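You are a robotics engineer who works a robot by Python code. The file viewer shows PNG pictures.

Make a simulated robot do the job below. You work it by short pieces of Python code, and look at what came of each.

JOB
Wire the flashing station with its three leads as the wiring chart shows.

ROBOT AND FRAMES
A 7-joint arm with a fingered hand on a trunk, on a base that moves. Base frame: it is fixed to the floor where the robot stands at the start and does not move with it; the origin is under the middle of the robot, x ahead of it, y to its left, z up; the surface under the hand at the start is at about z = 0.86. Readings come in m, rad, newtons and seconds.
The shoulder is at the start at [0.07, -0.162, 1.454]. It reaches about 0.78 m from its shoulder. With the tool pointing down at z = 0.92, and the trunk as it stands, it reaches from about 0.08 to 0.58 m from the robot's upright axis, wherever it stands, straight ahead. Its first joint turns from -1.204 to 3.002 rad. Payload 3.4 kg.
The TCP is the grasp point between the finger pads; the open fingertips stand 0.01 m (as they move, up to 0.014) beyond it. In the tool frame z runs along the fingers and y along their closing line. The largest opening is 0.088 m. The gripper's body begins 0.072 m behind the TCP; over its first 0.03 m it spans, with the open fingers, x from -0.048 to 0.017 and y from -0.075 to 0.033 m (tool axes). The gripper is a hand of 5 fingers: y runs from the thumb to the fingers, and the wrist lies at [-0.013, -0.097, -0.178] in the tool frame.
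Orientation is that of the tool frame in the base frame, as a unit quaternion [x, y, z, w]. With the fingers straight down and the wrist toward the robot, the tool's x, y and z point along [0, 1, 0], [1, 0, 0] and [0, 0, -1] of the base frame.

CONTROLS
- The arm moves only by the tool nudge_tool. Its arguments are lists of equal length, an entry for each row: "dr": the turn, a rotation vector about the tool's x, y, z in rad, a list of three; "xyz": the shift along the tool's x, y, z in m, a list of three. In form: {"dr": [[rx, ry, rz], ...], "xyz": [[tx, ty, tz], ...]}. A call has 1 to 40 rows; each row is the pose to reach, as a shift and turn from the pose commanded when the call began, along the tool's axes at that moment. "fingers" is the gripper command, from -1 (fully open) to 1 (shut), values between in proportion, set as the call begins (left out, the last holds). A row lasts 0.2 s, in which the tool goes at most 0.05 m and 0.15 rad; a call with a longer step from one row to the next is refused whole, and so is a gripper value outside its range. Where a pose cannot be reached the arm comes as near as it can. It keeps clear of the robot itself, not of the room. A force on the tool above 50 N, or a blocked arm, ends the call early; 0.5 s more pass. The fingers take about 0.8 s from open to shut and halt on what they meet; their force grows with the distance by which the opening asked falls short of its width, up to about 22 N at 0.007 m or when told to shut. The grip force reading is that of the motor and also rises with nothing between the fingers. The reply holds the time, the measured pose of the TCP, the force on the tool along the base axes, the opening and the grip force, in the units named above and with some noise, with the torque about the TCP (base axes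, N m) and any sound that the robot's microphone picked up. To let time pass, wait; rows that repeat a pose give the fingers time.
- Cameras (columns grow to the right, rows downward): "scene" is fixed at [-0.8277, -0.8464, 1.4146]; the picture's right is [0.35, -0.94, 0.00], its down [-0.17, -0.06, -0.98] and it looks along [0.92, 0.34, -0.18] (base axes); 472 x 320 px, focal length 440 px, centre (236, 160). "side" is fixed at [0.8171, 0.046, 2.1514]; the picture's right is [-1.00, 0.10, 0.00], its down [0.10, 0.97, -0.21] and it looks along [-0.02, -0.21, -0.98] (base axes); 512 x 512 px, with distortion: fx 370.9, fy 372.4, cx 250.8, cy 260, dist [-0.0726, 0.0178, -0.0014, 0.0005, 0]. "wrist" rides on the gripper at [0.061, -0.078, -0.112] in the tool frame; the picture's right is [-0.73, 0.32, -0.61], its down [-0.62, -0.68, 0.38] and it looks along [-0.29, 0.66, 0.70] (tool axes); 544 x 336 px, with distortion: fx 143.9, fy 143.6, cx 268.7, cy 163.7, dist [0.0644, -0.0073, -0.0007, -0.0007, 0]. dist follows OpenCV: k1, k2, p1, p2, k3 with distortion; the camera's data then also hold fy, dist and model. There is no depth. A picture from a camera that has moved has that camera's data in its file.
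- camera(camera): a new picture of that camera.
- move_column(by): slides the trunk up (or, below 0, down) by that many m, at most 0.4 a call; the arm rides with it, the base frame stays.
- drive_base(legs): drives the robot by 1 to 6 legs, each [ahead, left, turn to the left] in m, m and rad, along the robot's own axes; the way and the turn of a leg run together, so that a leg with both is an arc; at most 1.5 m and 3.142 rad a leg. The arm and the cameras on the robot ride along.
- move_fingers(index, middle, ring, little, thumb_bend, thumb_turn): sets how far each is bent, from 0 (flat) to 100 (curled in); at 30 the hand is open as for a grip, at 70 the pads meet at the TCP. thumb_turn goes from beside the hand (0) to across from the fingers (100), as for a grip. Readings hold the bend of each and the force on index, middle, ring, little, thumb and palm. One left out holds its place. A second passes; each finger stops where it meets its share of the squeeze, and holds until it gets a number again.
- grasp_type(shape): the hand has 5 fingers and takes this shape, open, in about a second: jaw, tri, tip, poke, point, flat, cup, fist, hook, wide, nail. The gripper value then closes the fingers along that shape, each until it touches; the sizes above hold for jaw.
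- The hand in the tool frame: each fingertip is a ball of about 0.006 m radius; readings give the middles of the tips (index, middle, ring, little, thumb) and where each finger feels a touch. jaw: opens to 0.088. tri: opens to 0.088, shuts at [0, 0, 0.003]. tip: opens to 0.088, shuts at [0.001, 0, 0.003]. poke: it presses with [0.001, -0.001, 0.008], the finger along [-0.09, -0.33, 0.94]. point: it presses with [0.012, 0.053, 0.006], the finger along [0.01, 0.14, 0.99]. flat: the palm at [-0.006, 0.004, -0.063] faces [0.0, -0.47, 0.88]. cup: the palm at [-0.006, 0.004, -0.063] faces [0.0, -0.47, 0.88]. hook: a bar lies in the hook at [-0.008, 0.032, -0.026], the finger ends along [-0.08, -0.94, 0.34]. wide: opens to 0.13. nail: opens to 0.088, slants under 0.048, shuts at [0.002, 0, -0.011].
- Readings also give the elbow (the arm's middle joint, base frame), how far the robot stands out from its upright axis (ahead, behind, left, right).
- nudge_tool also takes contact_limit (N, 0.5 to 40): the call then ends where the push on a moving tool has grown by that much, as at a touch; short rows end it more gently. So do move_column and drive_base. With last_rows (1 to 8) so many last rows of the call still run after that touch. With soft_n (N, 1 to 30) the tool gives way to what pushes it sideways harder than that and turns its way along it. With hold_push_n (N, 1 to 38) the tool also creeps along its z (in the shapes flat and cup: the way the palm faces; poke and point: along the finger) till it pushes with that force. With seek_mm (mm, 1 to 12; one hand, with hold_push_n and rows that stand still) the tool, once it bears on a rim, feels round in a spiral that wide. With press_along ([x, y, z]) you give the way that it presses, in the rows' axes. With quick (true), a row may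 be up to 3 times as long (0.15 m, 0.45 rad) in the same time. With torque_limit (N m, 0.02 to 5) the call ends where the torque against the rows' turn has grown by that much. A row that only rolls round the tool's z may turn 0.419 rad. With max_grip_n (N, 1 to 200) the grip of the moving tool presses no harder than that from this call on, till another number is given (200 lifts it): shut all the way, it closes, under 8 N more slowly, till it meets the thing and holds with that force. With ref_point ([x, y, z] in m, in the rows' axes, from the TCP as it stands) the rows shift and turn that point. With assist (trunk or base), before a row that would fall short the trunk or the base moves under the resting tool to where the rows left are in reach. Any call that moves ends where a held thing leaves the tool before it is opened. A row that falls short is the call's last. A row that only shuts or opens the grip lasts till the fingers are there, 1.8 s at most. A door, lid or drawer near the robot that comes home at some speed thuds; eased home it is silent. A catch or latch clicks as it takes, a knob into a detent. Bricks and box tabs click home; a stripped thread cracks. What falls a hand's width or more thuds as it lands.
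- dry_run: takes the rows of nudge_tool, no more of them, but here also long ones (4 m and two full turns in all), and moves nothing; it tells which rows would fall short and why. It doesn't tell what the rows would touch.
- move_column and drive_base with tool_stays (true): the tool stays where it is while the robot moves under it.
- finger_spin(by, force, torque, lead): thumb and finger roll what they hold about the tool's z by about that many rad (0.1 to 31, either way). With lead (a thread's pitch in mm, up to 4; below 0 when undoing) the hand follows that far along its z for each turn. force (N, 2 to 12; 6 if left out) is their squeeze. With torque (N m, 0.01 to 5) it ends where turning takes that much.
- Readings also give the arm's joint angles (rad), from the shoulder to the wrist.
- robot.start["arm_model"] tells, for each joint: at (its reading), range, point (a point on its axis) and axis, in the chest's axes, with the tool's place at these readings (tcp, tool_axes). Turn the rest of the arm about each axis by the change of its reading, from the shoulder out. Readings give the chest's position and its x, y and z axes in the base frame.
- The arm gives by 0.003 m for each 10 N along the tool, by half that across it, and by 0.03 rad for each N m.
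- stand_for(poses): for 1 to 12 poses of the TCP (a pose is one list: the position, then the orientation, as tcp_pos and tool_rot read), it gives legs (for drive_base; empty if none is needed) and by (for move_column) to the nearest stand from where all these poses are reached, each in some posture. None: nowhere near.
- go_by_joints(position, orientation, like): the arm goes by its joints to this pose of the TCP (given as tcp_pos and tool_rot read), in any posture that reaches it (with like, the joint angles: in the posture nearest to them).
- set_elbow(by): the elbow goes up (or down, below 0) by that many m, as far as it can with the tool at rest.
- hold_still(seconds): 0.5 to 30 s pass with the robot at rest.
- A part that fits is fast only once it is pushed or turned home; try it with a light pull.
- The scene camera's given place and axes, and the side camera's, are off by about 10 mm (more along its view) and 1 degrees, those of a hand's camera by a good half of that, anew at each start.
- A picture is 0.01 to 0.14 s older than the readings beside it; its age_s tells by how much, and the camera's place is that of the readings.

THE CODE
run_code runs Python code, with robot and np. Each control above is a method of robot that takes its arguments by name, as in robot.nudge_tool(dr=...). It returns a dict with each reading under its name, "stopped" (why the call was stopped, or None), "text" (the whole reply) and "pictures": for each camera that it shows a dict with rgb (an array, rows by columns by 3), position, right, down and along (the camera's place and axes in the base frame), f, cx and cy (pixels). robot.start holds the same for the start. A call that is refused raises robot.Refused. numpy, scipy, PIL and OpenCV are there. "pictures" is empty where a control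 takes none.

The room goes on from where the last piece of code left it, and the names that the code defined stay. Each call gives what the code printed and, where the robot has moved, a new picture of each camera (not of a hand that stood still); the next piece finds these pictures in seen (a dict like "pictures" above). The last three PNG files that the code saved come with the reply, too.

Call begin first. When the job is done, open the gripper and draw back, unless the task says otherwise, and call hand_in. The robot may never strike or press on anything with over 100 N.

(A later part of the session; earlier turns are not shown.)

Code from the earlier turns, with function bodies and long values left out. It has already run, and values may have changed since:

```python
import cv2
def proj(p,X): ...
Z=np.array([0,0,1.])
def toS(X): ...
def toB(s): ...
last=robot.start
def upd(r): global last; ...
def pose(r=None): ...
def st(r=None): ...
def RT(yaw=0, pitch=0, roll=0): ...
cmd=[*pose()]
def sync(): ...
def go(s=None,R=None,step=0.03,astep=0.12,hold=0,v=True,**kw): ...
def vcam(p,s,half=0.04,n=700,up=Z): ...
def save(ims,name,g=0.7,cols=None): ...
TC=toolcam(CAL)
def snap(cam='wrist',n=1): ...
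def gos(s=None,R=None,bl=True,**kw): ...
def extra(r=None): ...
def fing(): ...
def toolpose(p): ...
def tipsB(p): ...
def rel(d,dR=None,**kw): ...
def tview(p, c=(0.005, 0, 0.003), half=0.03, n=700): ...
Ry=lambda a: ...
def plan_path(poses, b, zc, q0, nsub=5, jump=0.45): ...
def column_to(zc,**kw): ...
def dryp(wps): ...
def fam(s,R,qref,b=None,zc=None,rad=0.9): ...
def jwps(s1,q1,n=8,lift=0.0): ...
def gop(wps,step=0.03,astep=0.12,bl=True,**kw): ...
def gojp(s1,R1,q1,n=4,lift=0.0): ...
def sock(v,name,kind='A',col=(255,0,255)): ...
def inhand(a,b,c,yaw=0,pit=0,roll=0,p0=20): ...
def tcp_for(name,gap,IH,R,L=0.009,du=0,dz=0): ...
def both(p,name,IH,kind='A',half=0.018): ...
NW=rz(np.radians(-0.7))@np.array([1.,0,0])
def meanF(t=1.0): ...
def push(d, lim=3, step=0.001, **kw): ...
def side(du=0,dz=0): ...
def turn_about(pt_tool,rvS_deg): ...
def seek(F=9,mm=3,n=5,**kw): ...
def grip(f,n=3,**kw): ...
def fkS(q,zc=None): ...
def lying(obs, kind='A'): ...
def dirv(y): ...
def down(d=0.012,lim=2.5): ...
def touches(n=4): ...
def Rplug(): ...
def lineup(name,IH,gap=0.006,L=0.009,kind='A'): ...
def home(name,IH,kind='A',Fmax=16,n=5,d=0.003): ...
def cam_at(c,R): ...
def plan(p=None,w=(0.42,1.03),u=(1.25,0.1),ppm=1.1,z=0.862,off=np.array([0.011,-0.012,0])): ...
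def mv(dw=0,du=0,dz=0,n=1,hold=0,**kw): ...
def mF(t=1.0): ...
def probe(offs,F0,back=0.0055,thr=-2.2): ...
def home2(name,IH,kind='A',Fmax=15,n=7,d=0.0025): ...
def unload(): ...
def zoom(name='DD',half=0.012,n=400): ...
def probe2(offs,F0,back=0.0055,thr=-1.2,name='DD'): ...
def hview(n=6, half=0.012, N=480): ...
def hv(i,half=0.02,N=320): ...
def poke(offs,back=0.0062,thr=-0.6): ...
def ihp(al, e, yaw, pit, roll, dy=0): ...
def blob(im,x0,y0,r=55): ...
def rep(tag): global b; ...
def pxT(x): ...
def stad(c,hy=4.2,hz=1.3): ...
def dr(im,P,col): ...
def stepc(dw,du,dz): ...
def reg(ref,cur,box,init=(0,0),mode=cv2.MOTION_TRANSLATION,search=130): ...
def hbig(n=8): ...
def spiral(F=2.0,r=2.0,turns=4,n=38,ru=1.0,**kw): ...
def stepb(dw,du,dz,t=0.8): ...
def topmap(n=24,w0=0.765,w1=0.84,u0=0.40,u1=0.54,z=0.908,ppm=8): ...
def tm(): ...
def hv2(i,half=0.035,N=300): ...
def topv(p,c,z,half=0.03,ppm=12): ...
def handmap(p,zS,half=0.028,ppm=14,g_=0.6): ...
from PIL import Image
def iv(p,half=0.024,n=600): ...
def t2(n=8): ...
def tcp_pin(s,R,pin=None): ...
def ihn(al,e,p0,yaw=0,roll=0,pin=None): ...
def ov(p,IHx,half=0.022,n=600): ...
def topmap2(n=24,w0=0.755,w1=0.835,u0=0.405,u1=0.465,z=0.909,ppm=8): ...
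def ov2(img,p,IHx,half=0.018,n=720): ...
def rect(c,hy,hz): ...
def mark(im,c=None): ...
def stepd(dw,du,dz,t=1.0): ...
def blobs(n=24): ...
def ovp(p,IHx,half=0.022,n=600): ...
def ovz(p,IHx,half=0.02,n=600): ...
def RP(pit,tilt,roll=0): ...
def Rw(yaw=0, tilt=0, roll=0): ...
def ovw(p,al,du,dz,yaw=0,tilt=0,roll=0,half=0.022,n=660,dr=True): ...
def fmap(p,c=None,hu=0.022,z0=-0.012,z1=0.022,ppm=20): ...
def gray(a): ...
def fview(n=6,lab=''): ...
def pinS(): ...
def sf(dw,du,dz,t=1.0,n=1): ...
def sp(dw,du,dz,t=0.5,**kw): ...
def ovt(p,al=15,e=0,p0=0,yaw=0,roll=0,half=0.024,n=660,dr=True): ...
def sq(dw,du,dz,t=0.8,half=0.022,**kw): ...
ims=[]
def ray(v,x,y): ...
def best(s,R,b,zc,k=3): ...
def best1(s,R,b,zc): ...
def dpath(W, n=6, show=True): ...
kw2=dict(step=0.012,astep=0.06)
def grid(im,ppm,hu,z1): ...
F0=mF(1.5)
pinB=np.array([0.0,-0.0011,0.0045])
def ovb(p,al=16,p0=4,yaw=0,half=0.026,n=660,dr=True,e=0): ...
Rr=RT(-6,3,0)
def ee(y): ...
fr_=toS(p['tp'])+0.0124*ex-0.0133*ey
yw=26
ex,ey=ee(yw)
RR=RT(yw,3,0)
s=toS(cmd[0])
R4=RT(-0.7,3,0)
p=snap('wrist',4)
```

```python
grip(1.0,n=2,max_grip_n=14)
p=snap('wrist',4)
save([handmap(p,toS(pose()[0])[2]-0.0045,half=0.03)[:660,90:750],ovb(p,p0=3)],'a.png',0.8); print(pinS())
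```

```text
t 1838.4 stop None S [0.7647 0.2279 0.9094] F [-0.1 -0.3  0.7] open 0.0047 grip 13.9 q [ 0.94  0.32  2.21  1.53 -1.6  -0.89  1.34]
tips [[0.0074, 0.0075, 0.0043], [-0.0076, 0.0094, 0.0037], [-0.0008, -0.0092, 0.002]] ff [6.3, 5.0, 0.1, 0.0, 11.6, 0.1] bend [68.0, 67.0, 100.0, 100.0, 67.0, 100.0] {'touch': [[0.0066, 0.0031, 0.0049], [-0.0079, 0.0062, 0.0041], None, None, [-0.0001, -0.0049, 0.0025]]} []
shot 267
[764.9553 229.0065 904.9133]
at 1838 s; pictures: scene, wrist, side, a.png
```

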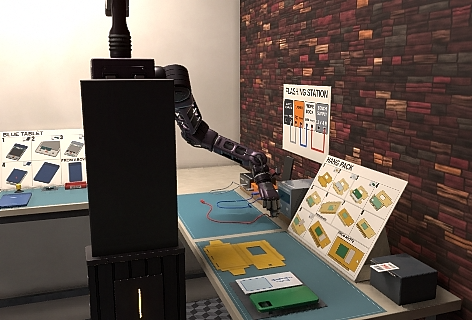

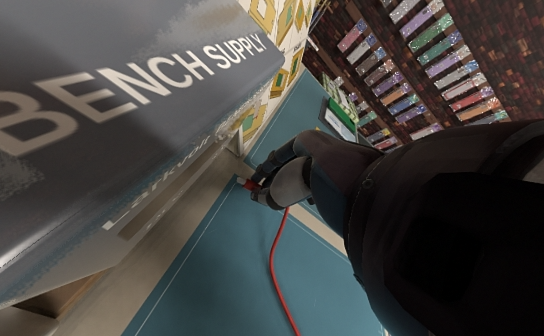

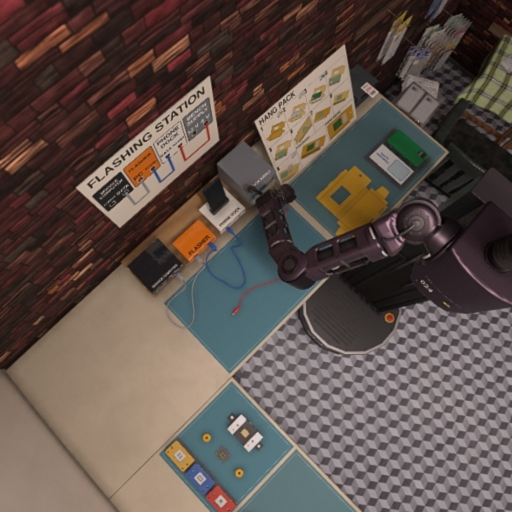

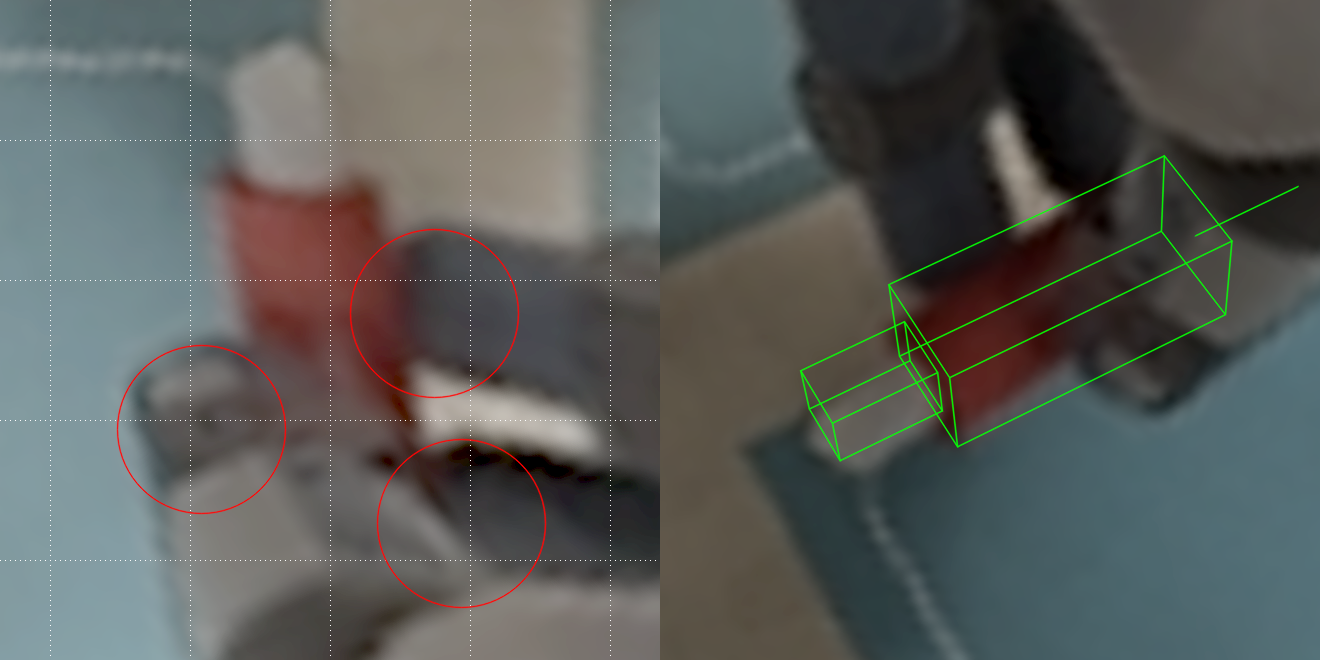

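```python
R3=RT(0,3,0); tipT=R3.T@toB(np.array([0.0253,0.0050,-0.0055])); pin2=tipT
R4=RT(-9.2,4,0)
go(tcp_pin([0.816,0.2275,0.9056],R4,tipT),R4,step=0.008,astep=0.05)
print(pinS())
push(0.013,lim=2.5); print(pinS()); F=mF(0.5)-F0; print(F.round(1)); fing()
```

```text
t 1839.7 stop None S [0.7903 0.2286 0.9101] F [-0.3  0.4 -0.5] open 0.0046 grip 14.6 q [ 0.9   0.41  2.18  1.36 -1.7  -1.02  1.57]
[816.1171 229.657  904.9728]
push -> [0.7954 0.2257 0.9113] F [-1.5  0.4 -0.7] stopped in row 8: the  []
[821.2184 226.7215 906.1728]
[-1.4  0.2  0.3]
tips [[0.0084, 0.0057, 0.0043], [-0.0069, 0.0093, 0.0032], [-0.0006, -0.009, 0.0024]] ff [6.8, 5.0, 0.0, 0.1, 11.8, 0.0] bend [69.0, 67.0, 100.0, 100.0, 67.0, 100.0] {'touch': [[0.0074, 0.0034, 0.0044], [-0.0078, 0.0061, 0.004], None, None, [0.0, -0.0058, 0.0044]]} []
at 1842 s; pictures: scene, wrist, side
```

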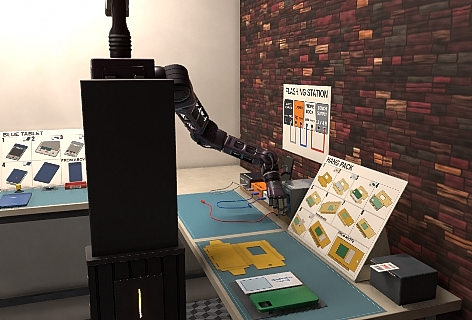

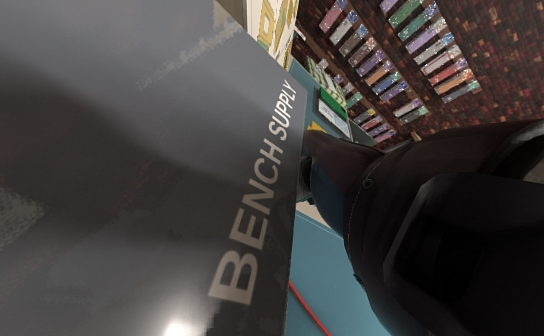

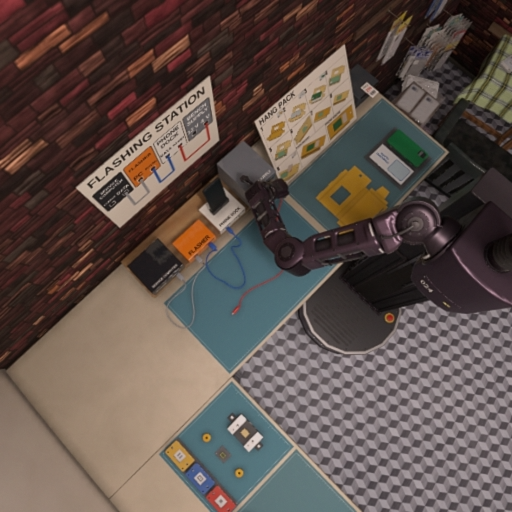

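```python
def ring(c,r,n,F=2.0,ph=0):
    # c: tip centre (u,z) in S; one turn of radius r while pressing along the socket axis
    tip0=toS(cmd[0]+cmd[1]@pin2); R0=cmd[1].copy(); xyz=[]
    for k in range(n+1):
        a=ph+2*np.pi*k/n; d=np.array([0,c[0]+r*np.cos(a)-tip0[1],c[1]+r*np.sin(a)-tip0[2]]); xyz.append([float(x) for x in R0.T@toB(d)])
    s0=toS(cmd[0])
    r_=upd(robot.nudge_tool(dr=[[0,0,0]]*len(xyz),xyz=xyz,hold_push_n=F,press_along=[float(x) for x in R0.T@toB(NW)]))
    sm=toS(r_['tcp_pos']); cmd[0]=toB([sm[0]+0.001,s0[1]+d[1],s0[2]+d[2]])
    print('r',r,pinS().round(1),(toS(r_['contact_force'])-F0).round(1),r_['stopped'],last['finger forces'],[None if t is None else round(t[2]*1000,1) for t in last.get('touch',[])],extra()); return pinS()[0]
c=(0.2275,0.9058)
for r,n in ((0.0010,8),(0.0019,11),(0.0028,14)):
    w=ring(c,r,n,ph=np.pi/2)
    if w>823.8 or last['stopped']: break
```

```text
r 0.001 [821.8 228.  905.9] [ 0.3  0.5 -0.4] stopped in row 4: the held thing left the tool; the commanded pose is now the measured one [0.0, 0.0, 0.1, 0.0, 0.1, 0.0] [] []
at 1844 s; pictures: scene, wrist, side
```

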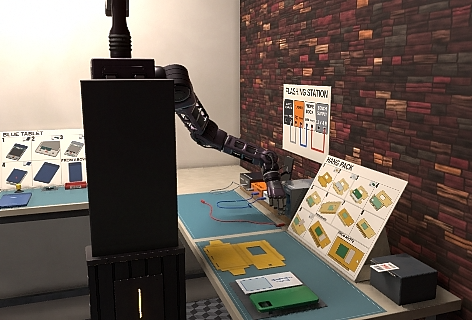

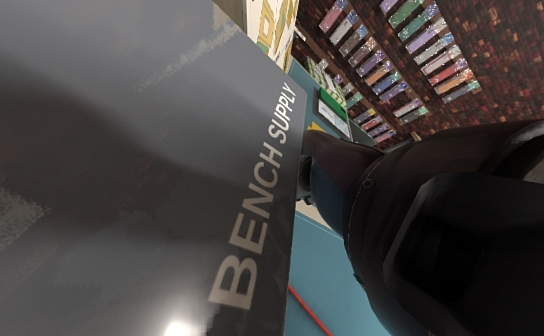

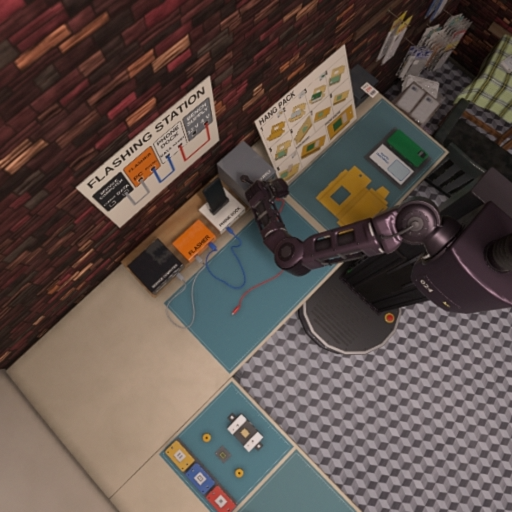

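```python
sync(); mv(-0.02,0,0.004,n=3)
gos([0.735,0.235,0.935],RT(5,8,0),**kw2)
grip(0.3,n=3)
p=snap('wrist',8)
save([topv(p,[0.78,0.235],0.865,half=0.06,ppm=6)],'b.png',1.0)
Image.fromarray(plan(u=(0.8,-0.1))).save('a.png')
```

```text
t 1848.2 stop None S [0.7354 0.2343 0.936 ] F [-0.4  0.2 -0.1] open 0.0001 grip 14.3 q [ 1.02  0.16  2.2   1.81 -1.41 -0.77  1.14]
t 1849.8 stop None S [0.7355 0.2343 0.9358] F [ 0.9 -0.1 -0.6] open 0.0307 grip 0.1 q [ 1.02  0.16  2.2   1.81 -1.41 -0.77  1.14]
tips [[0.008, 0.0213, 0.0028], [-0.0062, 0.0207, 0.0034], [0.0, -0.0217, 0.0026]] ff [0.0, 0.1, 0.1, 0.1, 0.0, 0.0] bend [56.0, 57.0, 95.0, 97.0, 56.0, 100.0] {} []
shot 268
at 1850 s; pictures: scene, wrist, side, b.png, a.png
```

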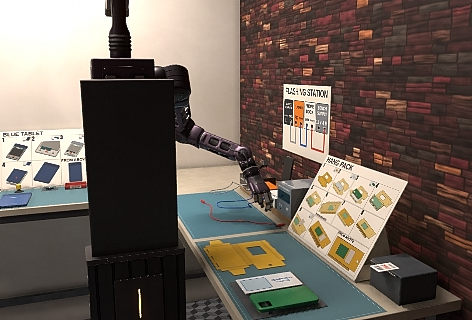

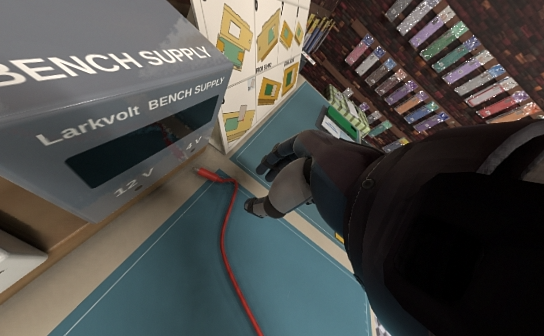

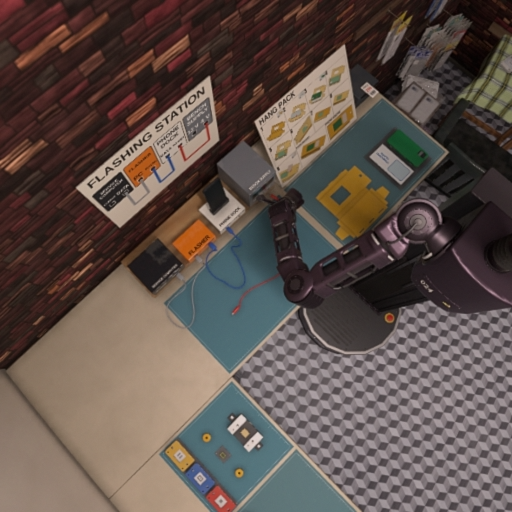

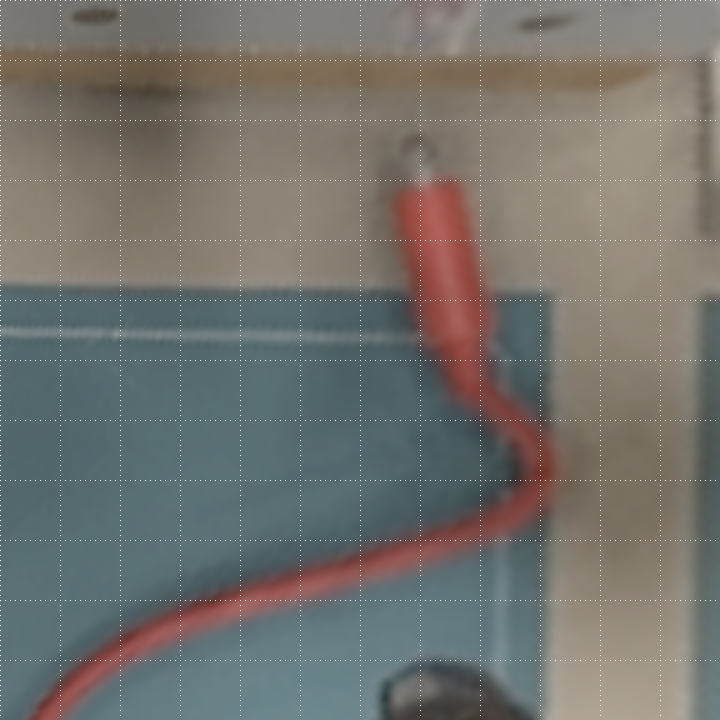

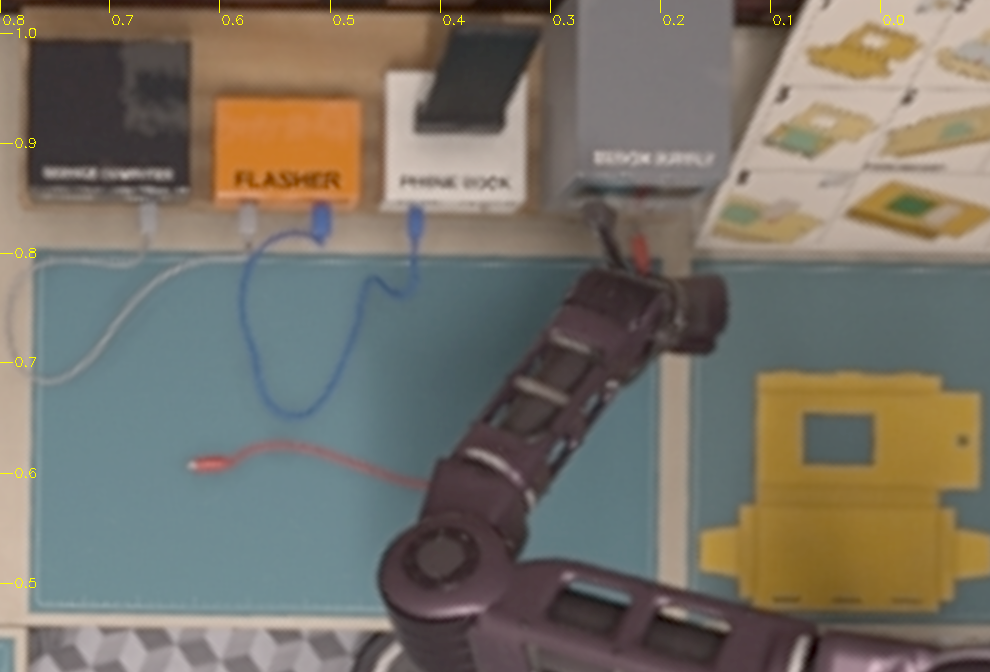

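```python
upd(robot.grasp_type(shape='nail')); sync(); grip(0.52,n=4,max_grip_n=5)
RR=RT(11,22,0); pN=np.array([0.002,-0.0005,-0.0105])
gos(tcp_pin([0.775,0.225,0.915],RR,pN),RR,**kw2)
gos(tcp_pin([0.792,0.2235,0.882],RR,pN),RR,step=0.005,contact_limit=3)
p=snap('wrist',8)
save([handmap(p,0.8655,half=0.03)],'a.png',0.9); print(toS(p['tp']),toS(p['position']))
```

```text
t 1853.2 stop None S [0.7354 0.2344 0.9357] F [ 0.   1.4 -0.4] open 0.0218 grip 0.1 q [ 1.02  0.16  2.2   1.81 -1.41 -0.77  1.14]
tips [[0.0024, 0.0174, -0.0106], [-0.0066, -0.0027, -0.0396], [0.0022, -0.0177, -0.011]] ff [0.0, 0.1, 0.0, 0.1, 0.0, 0.0] bend [71.0, 93.0, 95.0, 96.0, 50.0, 100.0] {} []
t 1854.6 stop None S [0.7776 0.224  0.9036] F [ 1.  -0.7  0.4] open 0.0225 grip 0.0 q [ 0.85  0.12  2.23  1.7  -1.11 -0.56  1.1 ]
t 1856.6 stop None S [0.7931 0.2236 0.8716] F [ 0.1 -0.5  0.4] open 0.0225 grip 0.1 q [ 0.79  0.19  2.27  1.5  -1.24 -0.49  1.26]
shot 269
[0.7931 0.2236 0.8716] [0.7827 0.3052 1.0068]
at 1857 s; pictures: scene, wrist, side, a.png
```

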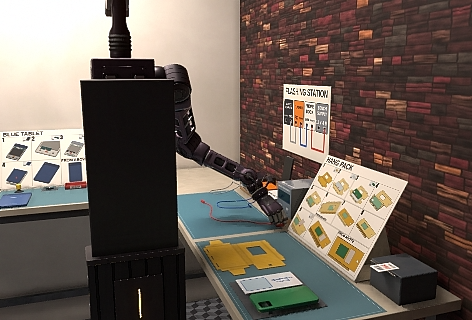

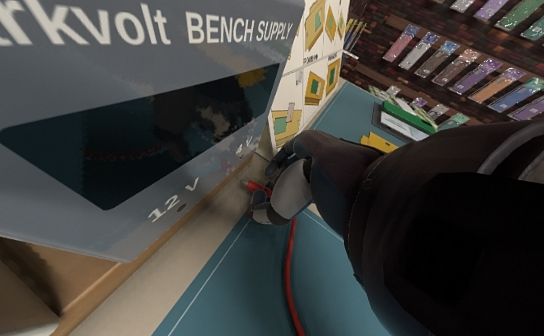

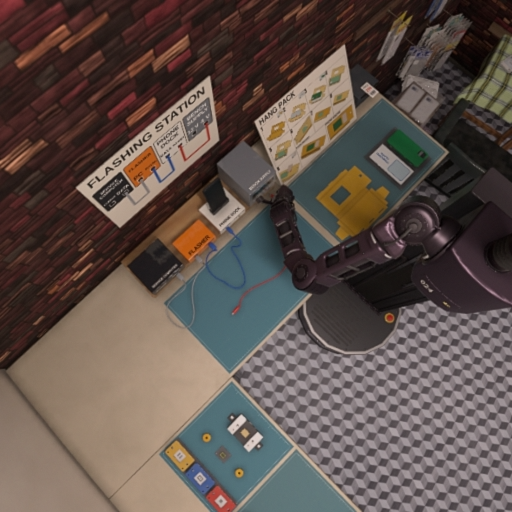

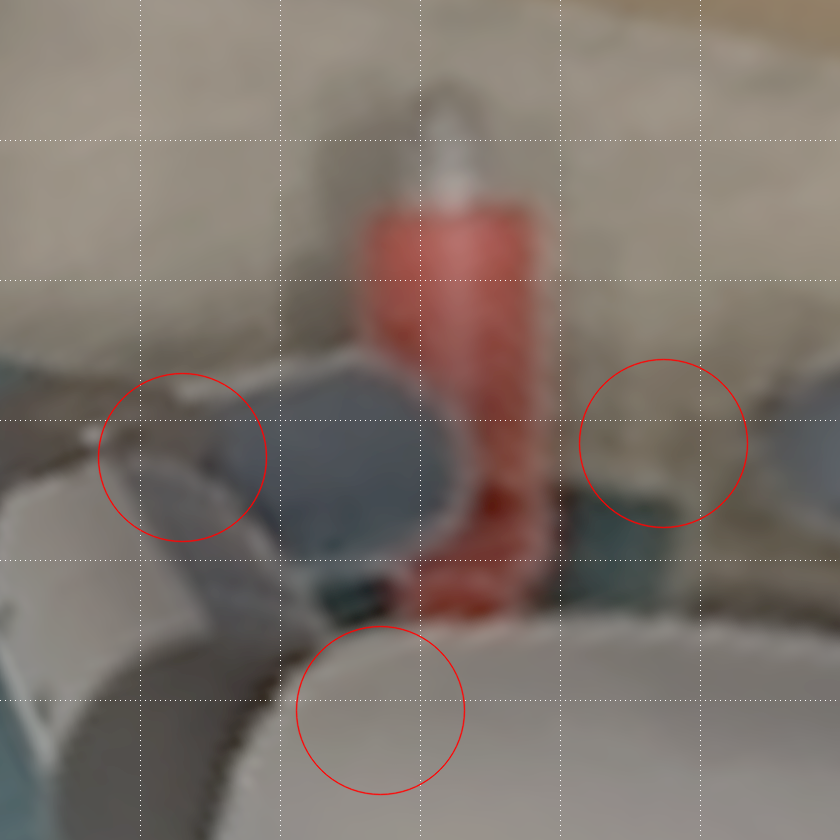

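```python
ex,ey=ee(11); d=0.001*ex+0.0012*ey; mv(d[0],d[1],-0.008,n=2,contact_limit=3)
dn=[float(a) for a in cmd[1].T@(-Z)]
down(0.012,2.0)
r=upd(robot.nudge_tool(dr=[[0,0,0]]*5,xyz=[[0,0,0]]*5,hold_push_n=3,press_along=dn)); st(); fing()
r=upd(robot.nudge_tool(dr=[[0,0,0]]*6,xyz=[[0,0,0]]*6,hold_push_n=3,press_along=dn,fingers=1.0,max_grip_n=5)); st(); fing(); sync()
mv(-0.004,0,0.006,n=2); mv(-0.04,0.015,0.002,n=5)
p=snap('wrist',6); a1=ov(p,None); T,C=t2(8)
p=snap('wrist',6); a2=ov(p,None)
save([a1,a2,handmap(p,toS(pose()[0]+pose()[1]@pN)[2],half=0.0215)[:600,:600]],'a.png',0.7)
```

```text
t 1859.6 stop stopped in row 8: the force on the tool changed by as much as was asked; the commanded pose now lies on the row's line, as far along as the tool got S [0.7956 0.223  0.8564] F [0.2 0.2 1.9] open 0.0226 grip 0.1 q [ 0.76  0.21  2.29  1.43 -1.3  -0.47  1.35]
t 1861.0 stop None S [0.7955 0.2225 0.8561] F [ 0.7 -0.4  4. ] open 0.0227 grip 0.0 q [ 0.76  0.21  2.29  1.43 -1.3  -0.47  1.35]
tips [[0.0024, 0.0174, -0.0106], [-0.0066, -0.0027, -0.0396], [0.0024, -0.0167, -0.0116]] ff [0.0, 0.1, 0.0, 0.0, 3.5, 0.1] bend [71.0, 93.0, 95.0, 96.0, 50.0, 100.0] {'touch': [None, None, None, None, [-0.0018, -0.0165, -0.0054]]} []
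t 1863.3 stop None S [0.7943 0.2223 0.8541] F [0.1 1.2 4.1] open 0.0072 grip 4.9 q [ 0.76  0.21  2.29  1.42 -1.3  -0.47  1.35]
tips [[0.0033, 0.0066, -0.0107], [-0.0067, -0.003, -0.0453], [0.0026, -0.0131, -0.0124]] ff [4.1, 0.0, 0.0, 0.0, 6.8, 0.0] bend [75.0, 98.0, 99.0, 100.0, 50.0, 100.0] {'touch': [[0.0021, 0.0032, -0.0103], None, None, None, [0.0011, -0.0086, -0.0093]]} []
shot 270
touch [[3.2, 3.2, -9.8], [2.2, -8.0, -11.0]] centres [[3.1, 7.0, -9.4], [2.8, -13.5, -11.8]] [2.8, 0.1, 0.0, 0.1, 2.7, 0.0]
shot 271
at 1870 s; pictures: scene, wrist, side, a.png
```

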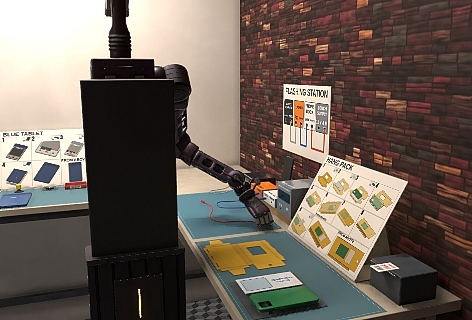

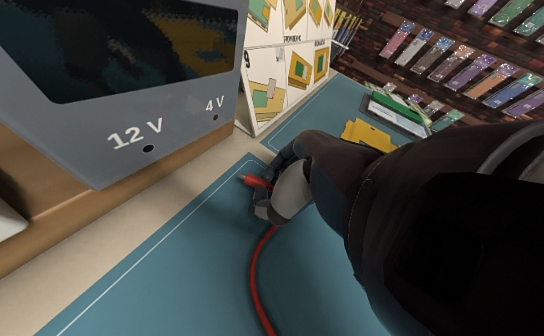

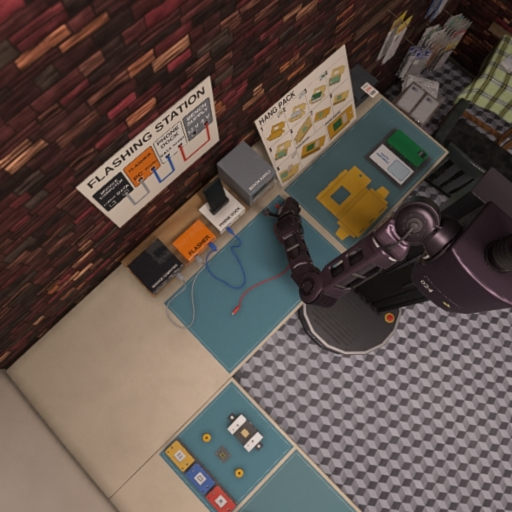

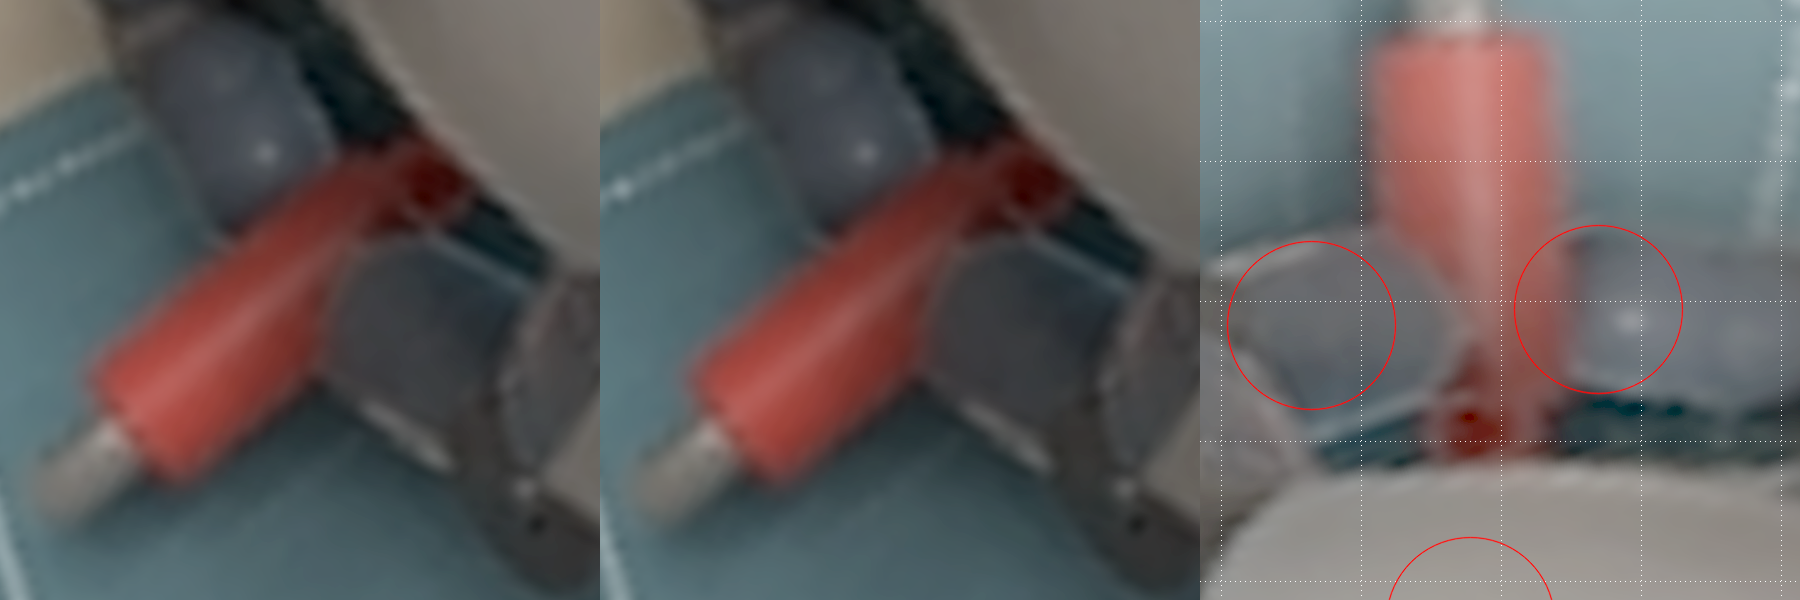

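```python
pB=np.array([0.0028,-0.0026,-0.0105]); ax_=np.array([np.cos(np.radians(24)),-0.02,np.sin(np.radians(24))]); tipT=pB+0.0285*ax_; pin2=tipT
R4=RT(-1.5,38,0)
s=toS(cmd[0]); go([s[0],s[1],0.885],step=0.008)
gos(tcp_pin([0.808,0.2275,0.9065],R4,tipT),R4,step=0.01,astep=0.06); fing()
p=snap('wrist',10); P0=p; cfix=tipT.copy(); print(pinS(),toS(p['position']))
o,R_=toolpose(p); v=vcam(p,toS(o+R_@tipT),0.022,700); uv=proj(v,[o+R_@tipT,o+R_@pB,toB([0.822,0.227,0.9055])]); im=np.ascontiguousarray(v['rgb'])
for a in uv: cv2.drawMarker(im,(int(a[0]),int(a[1])),(0,255,0),0,12,1)
save([im,fmap(p,[0.822,0.227,0.9055],hu=0.022,z0=-0.017,z1=0.018)],'a.png',0.6)
```

```text
t 1871.1 stop None S [0.75   0.2367 0.8864] F [0.1 0.1 0.3] open 0.0055 grip 3.5 q [ 0.86  0.05  2.26  1.69 -1.15 -0.51  1.2 ]
t 1872.7 stop None S [0.7851 0.2244 0.8904] F [-0.3 -0.2  0.7] open 0.0055 grip 3.0 q [ 0.87  0.14  2.35  1.55 -1.63 -0.28  1.94]
tips [[0.0031, 0.007, -0.0094], [-0.0069, -0.0021, -0.0446], [0.0028, -0.0135, -0.0118]] ff [2.7, 0.0, 0.0, 0.0, 2.8, 0.0] bend [75.0, 97.0, 99.0, 100.0, 50.0, 100.0] {'touch': [[0.0022, 0.0029, -0.0097], None, None, None, [0.0019, -0.0082, -0.011]]} []
shot 272
[808.4332 227.1508 907.4861] [0.7529 0.3075 1.0211]
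at 1879 s; pictures: scene, wrist, side, a.png
```

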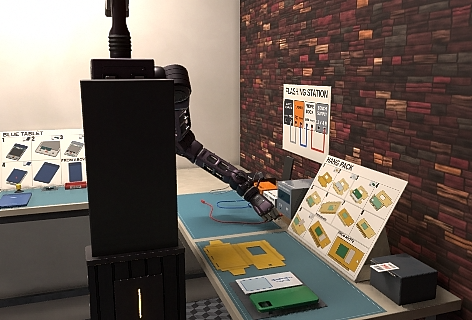

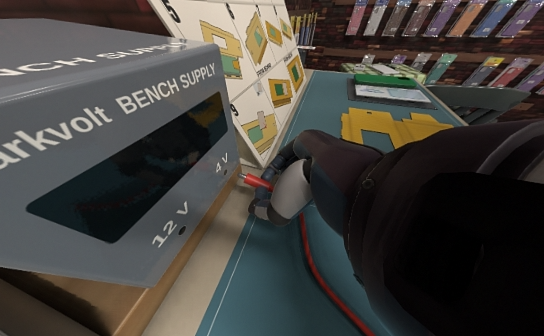

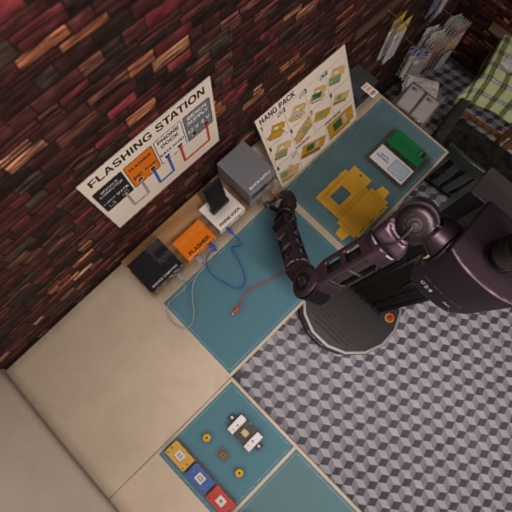

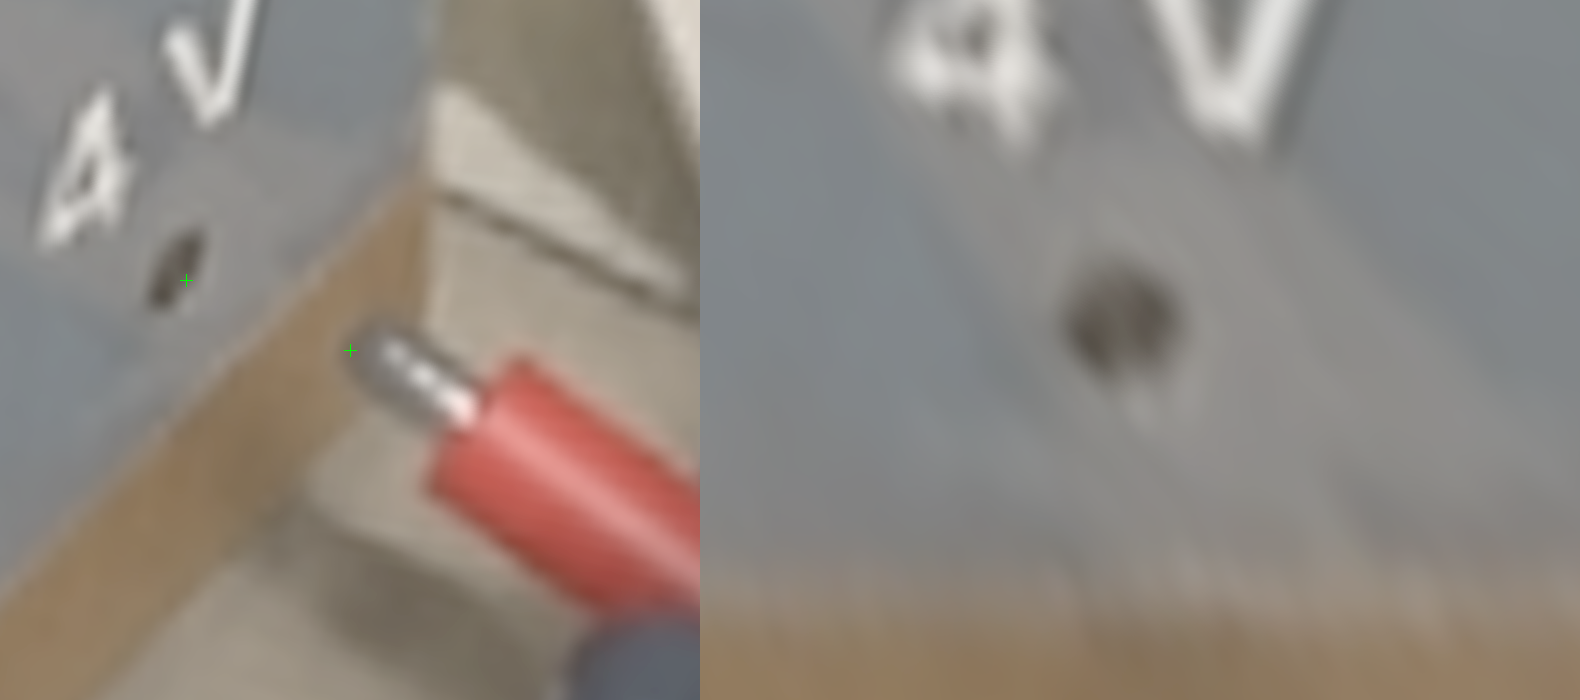

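```python
X0=o+R_@tipT+toB([0.012,0,0])
Jm=np.array([proj(v,[X0+toB(d)*0.001])[0]-proj(v,[X0])[0] for d in np.eye(3)]); print(Jm.round(1))
def sb(dw,du,dz,t=0.8,half=0.014,**kw):
    mv(dw/1000,du/1000,dz/1000,n=max(1,int(abs(dw)/4)),**kw); F=mF(t)-F0; ff=last['finger forces']
    print(len(ims),(toS(cmd[0]+cmd[1]@pin2)*1000).round(1),pinS().round(1),F.round(1),ff[0],ff[4],(np.array(last['fingertips'])[[0,4]]*1000).round(1).tolist(),extra())
    im=hview(6,half=half,N=480).copy(); cv2.putText(im,'%d F %.1f %.1f %.1f'%(len(ims),*F),(5,22),0,0.7,(255,255,0),2); ims.append(im); return F
F0=mF(1.5); ims=[]
F=sb(9,0,0)
for k in range(3):
    F=sb(1.5,0,0)
    if F[0]<-0.6: break
save(ims,'a.png',0.6,cols=4)
```

```text
[[-12.3  -6.5]
 [ -9.4   9.4]
 [ -0.7 -10.5]]
0 [817.2 227.2 907. ] [818.1 228.3 907.2] [-0.3 -0.1 -0.2] 2.6 2.7 [[3.1, 7.0, -9.4], [2.8, -13.5, -11.8]] []
1 [818.7 227.2 907. ] [818.8 227.1 905.9] [-0.3 -0.1 -0.5] 2.7 2.8 [[3.1, 7.0, -9.4], [2.8, -13.5, -11.8]] []
2 [820.2 227.2 907. ] [819.8 227.4 907.4] [-0.2 -0.2 -0.1] 2.6 2.6 [[3.1, 7.0, -9.4], [2.8, -13.5, -11.8]] []
3 [821.7 227.1 907. ] [821.7 228.1 906.7] [-2.1 -0.2 -0.9] 3.6 3.5 [[3.1, 7.0, -9.4], [1.2, -12.0, -11.5]] []
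at 1893 s; pictures: scene, wrist, side, a.png
```

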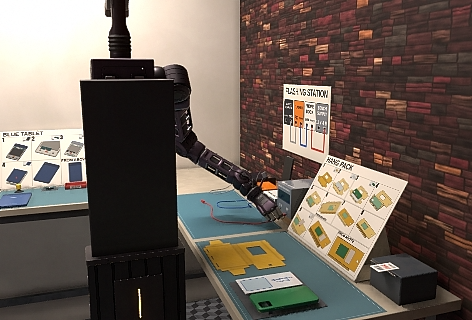

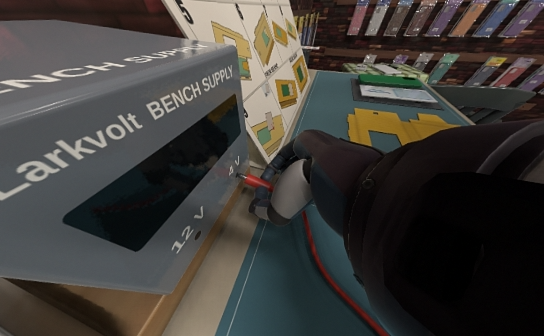

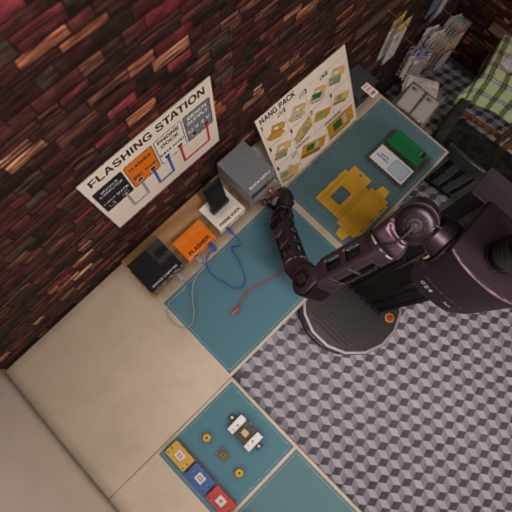

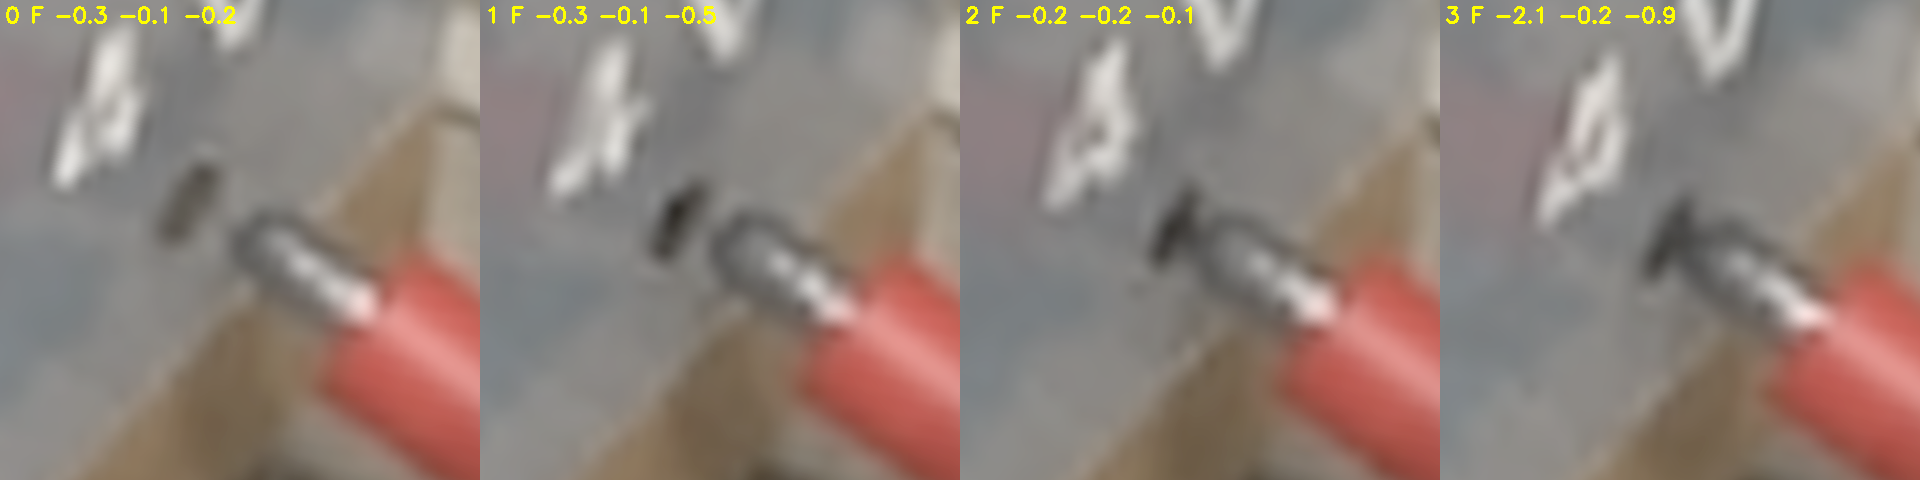

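```python
ims=[]
F=sb(-2.5,0,0); F=sb(0,1.8,2.1)
for k in range(4):
    F=sb(1.2,0,0)
    if F[0]<-0.9: break
save(ims,'a.png',0.6,cols=3)
```

```text
0 [819.2 227.2 907. ] [818.5 228.7 907.1] [-0.2  0.3 -0.3] 3.4 3.5 [[3.1, 7.0, -9.4], [1.8, -12.3, -11.6]] []
1 [819.2 229.  909.1] [820.  229.3 907.7] [0.1 0.1 0.1] 3.4 3.5 [[3.1, 7.0, -9.4], [1.8, -12.3, -11.6]] []
2 [820.4 229.  909.1] [821.3 229.1 909.2] [-0.8 -0.  -0.1] 3.3 3.6 [[3.1, 7.0, -9.4], [1.8, -12.3, -11.6]] []
3 [821.6 228.9 909.1] [820.9 228.1 909. ] [-1.3  0.5 -0.3] 3.4 3.7 [[3.1, 7.0, -9.4], [1.5, -12.4, -11.2]] []
at 1899 s; pictures: scene, wrist, side, a.png
```

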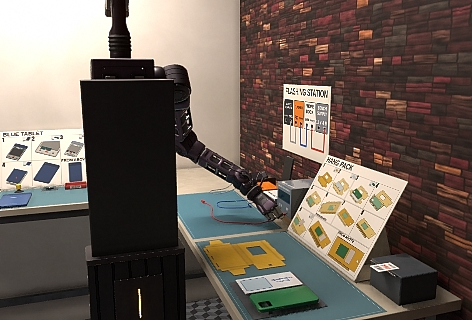

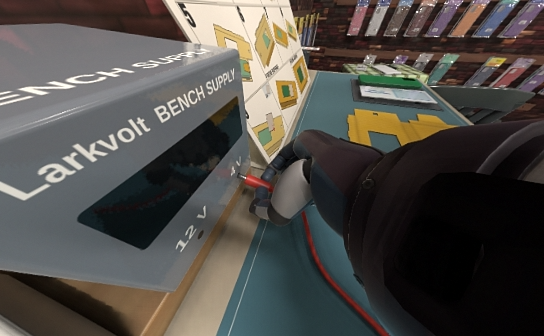

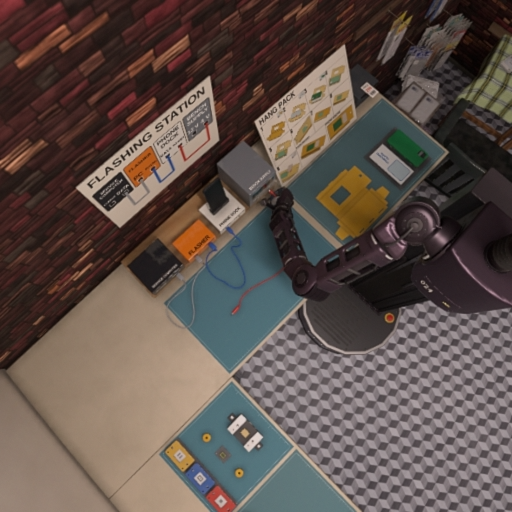

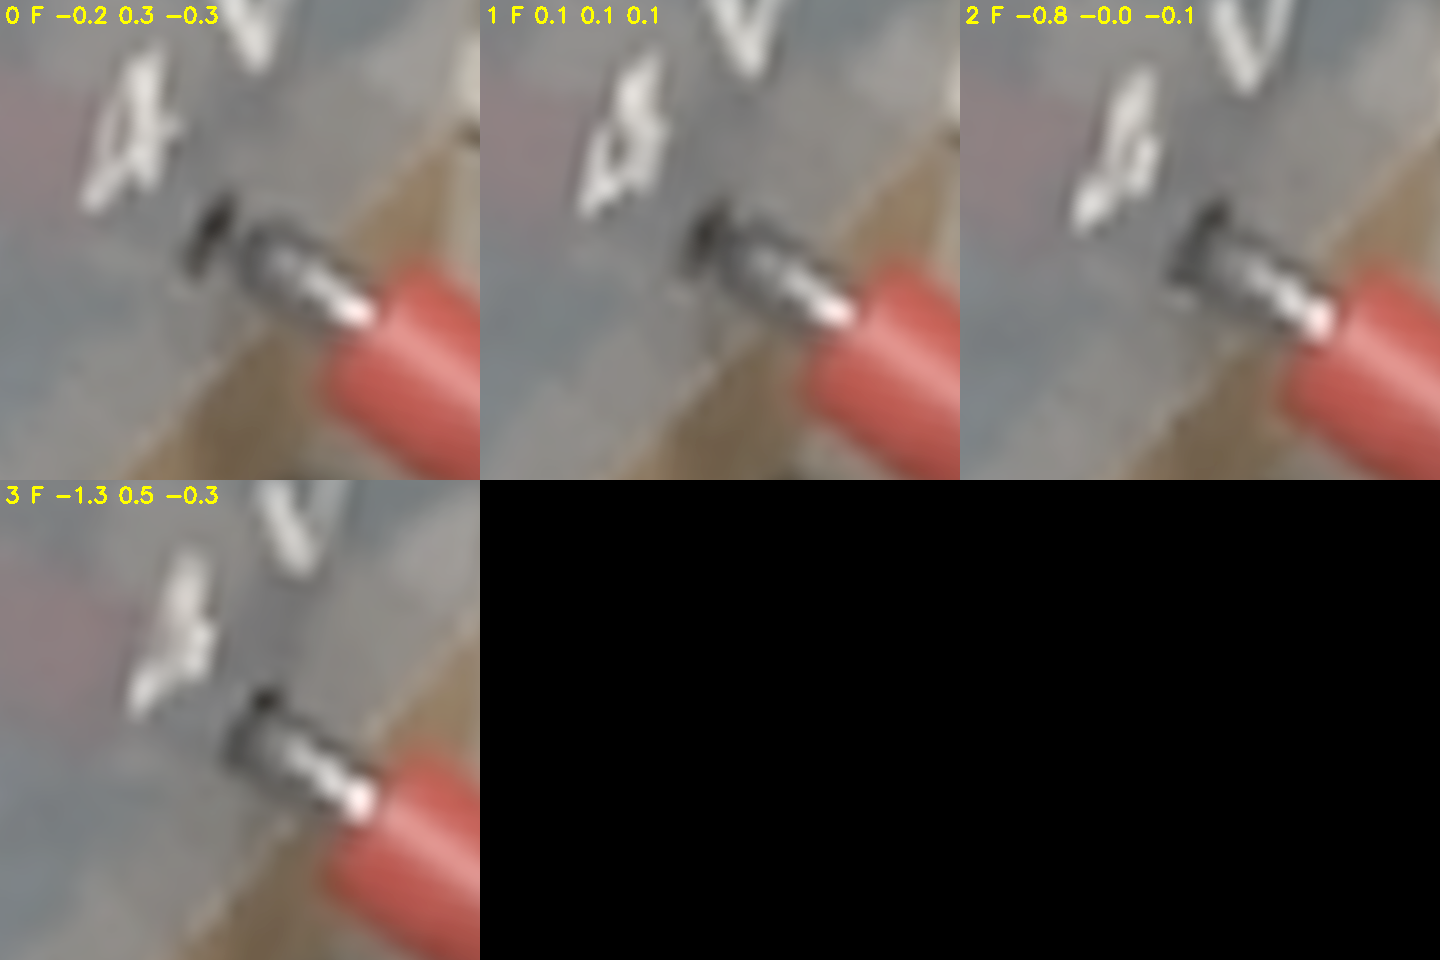

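```python
ims=[]
for pit in (34,30,27,24):
    R=RT(-1.5,pit,0); tp=toS(cmd[0]+cmd[1]@pin2); go(tcp_pin(tp,R,pin2),R,astep=0.035,v=False)
    F=sb(0,0,0)
    if F[0]>-0.5: F=sb(1.0,0,0)
    if F[0]<-3: break
print(toS(pose()[0]+pose()[1]@TC['position']))
save(ims[:8],'a.png',0.6,cols=4)
```

```text
0 [821.6 228.9 909.1] [822.1 228.6 908.7] [-0.3 -0.   0.3] 3.5 3.4 [[3.1, 7.0, -9.4], [1.5, -12.4, -11.2]] []
1 [822.6 228.9 909.1] [822.5 227.8 909.9] [-2.3 -0.2 -0.3] 3.4 3.7 [[3.1, 7.0, -9.4], [1.5, -12.4, -11.2]] []
2 [822.6 228.9 909.1] [821.9 229.6 910.3] [-0.4 -0.   0.1] 3.9 3.3 [[4.0, 5.8, -9.6], [2.8, -12.1, -10.1]] []
3 [823.6 228.9 909.1] [823.6 229.6 910.6] [-2.2 -0.3 -0.5] 4.8 4.2 [[2.8, 6.3, -10.2], [2.8, -12.1, -10.1]] []
4 [823.6 228.9 909.1] [824.5 227.  909.5] [-2.   0.4 -0.1] 4.1 4.4 [[3.4, 6.3, -10.1], [0.8, -11.3, -10.7]] []
5 [823.6 228.9 909.1] [822.8 228.6 908.8] [-3.1 -0.1 -0.3] 5.4 4.8 [[3.4, 6.3, -10.1], [0.8, -11.3, -10.7]] []
[0.7975 0.3089 1.0332]
at 1911 s; pictures: scene, wrist, side, a.png
```

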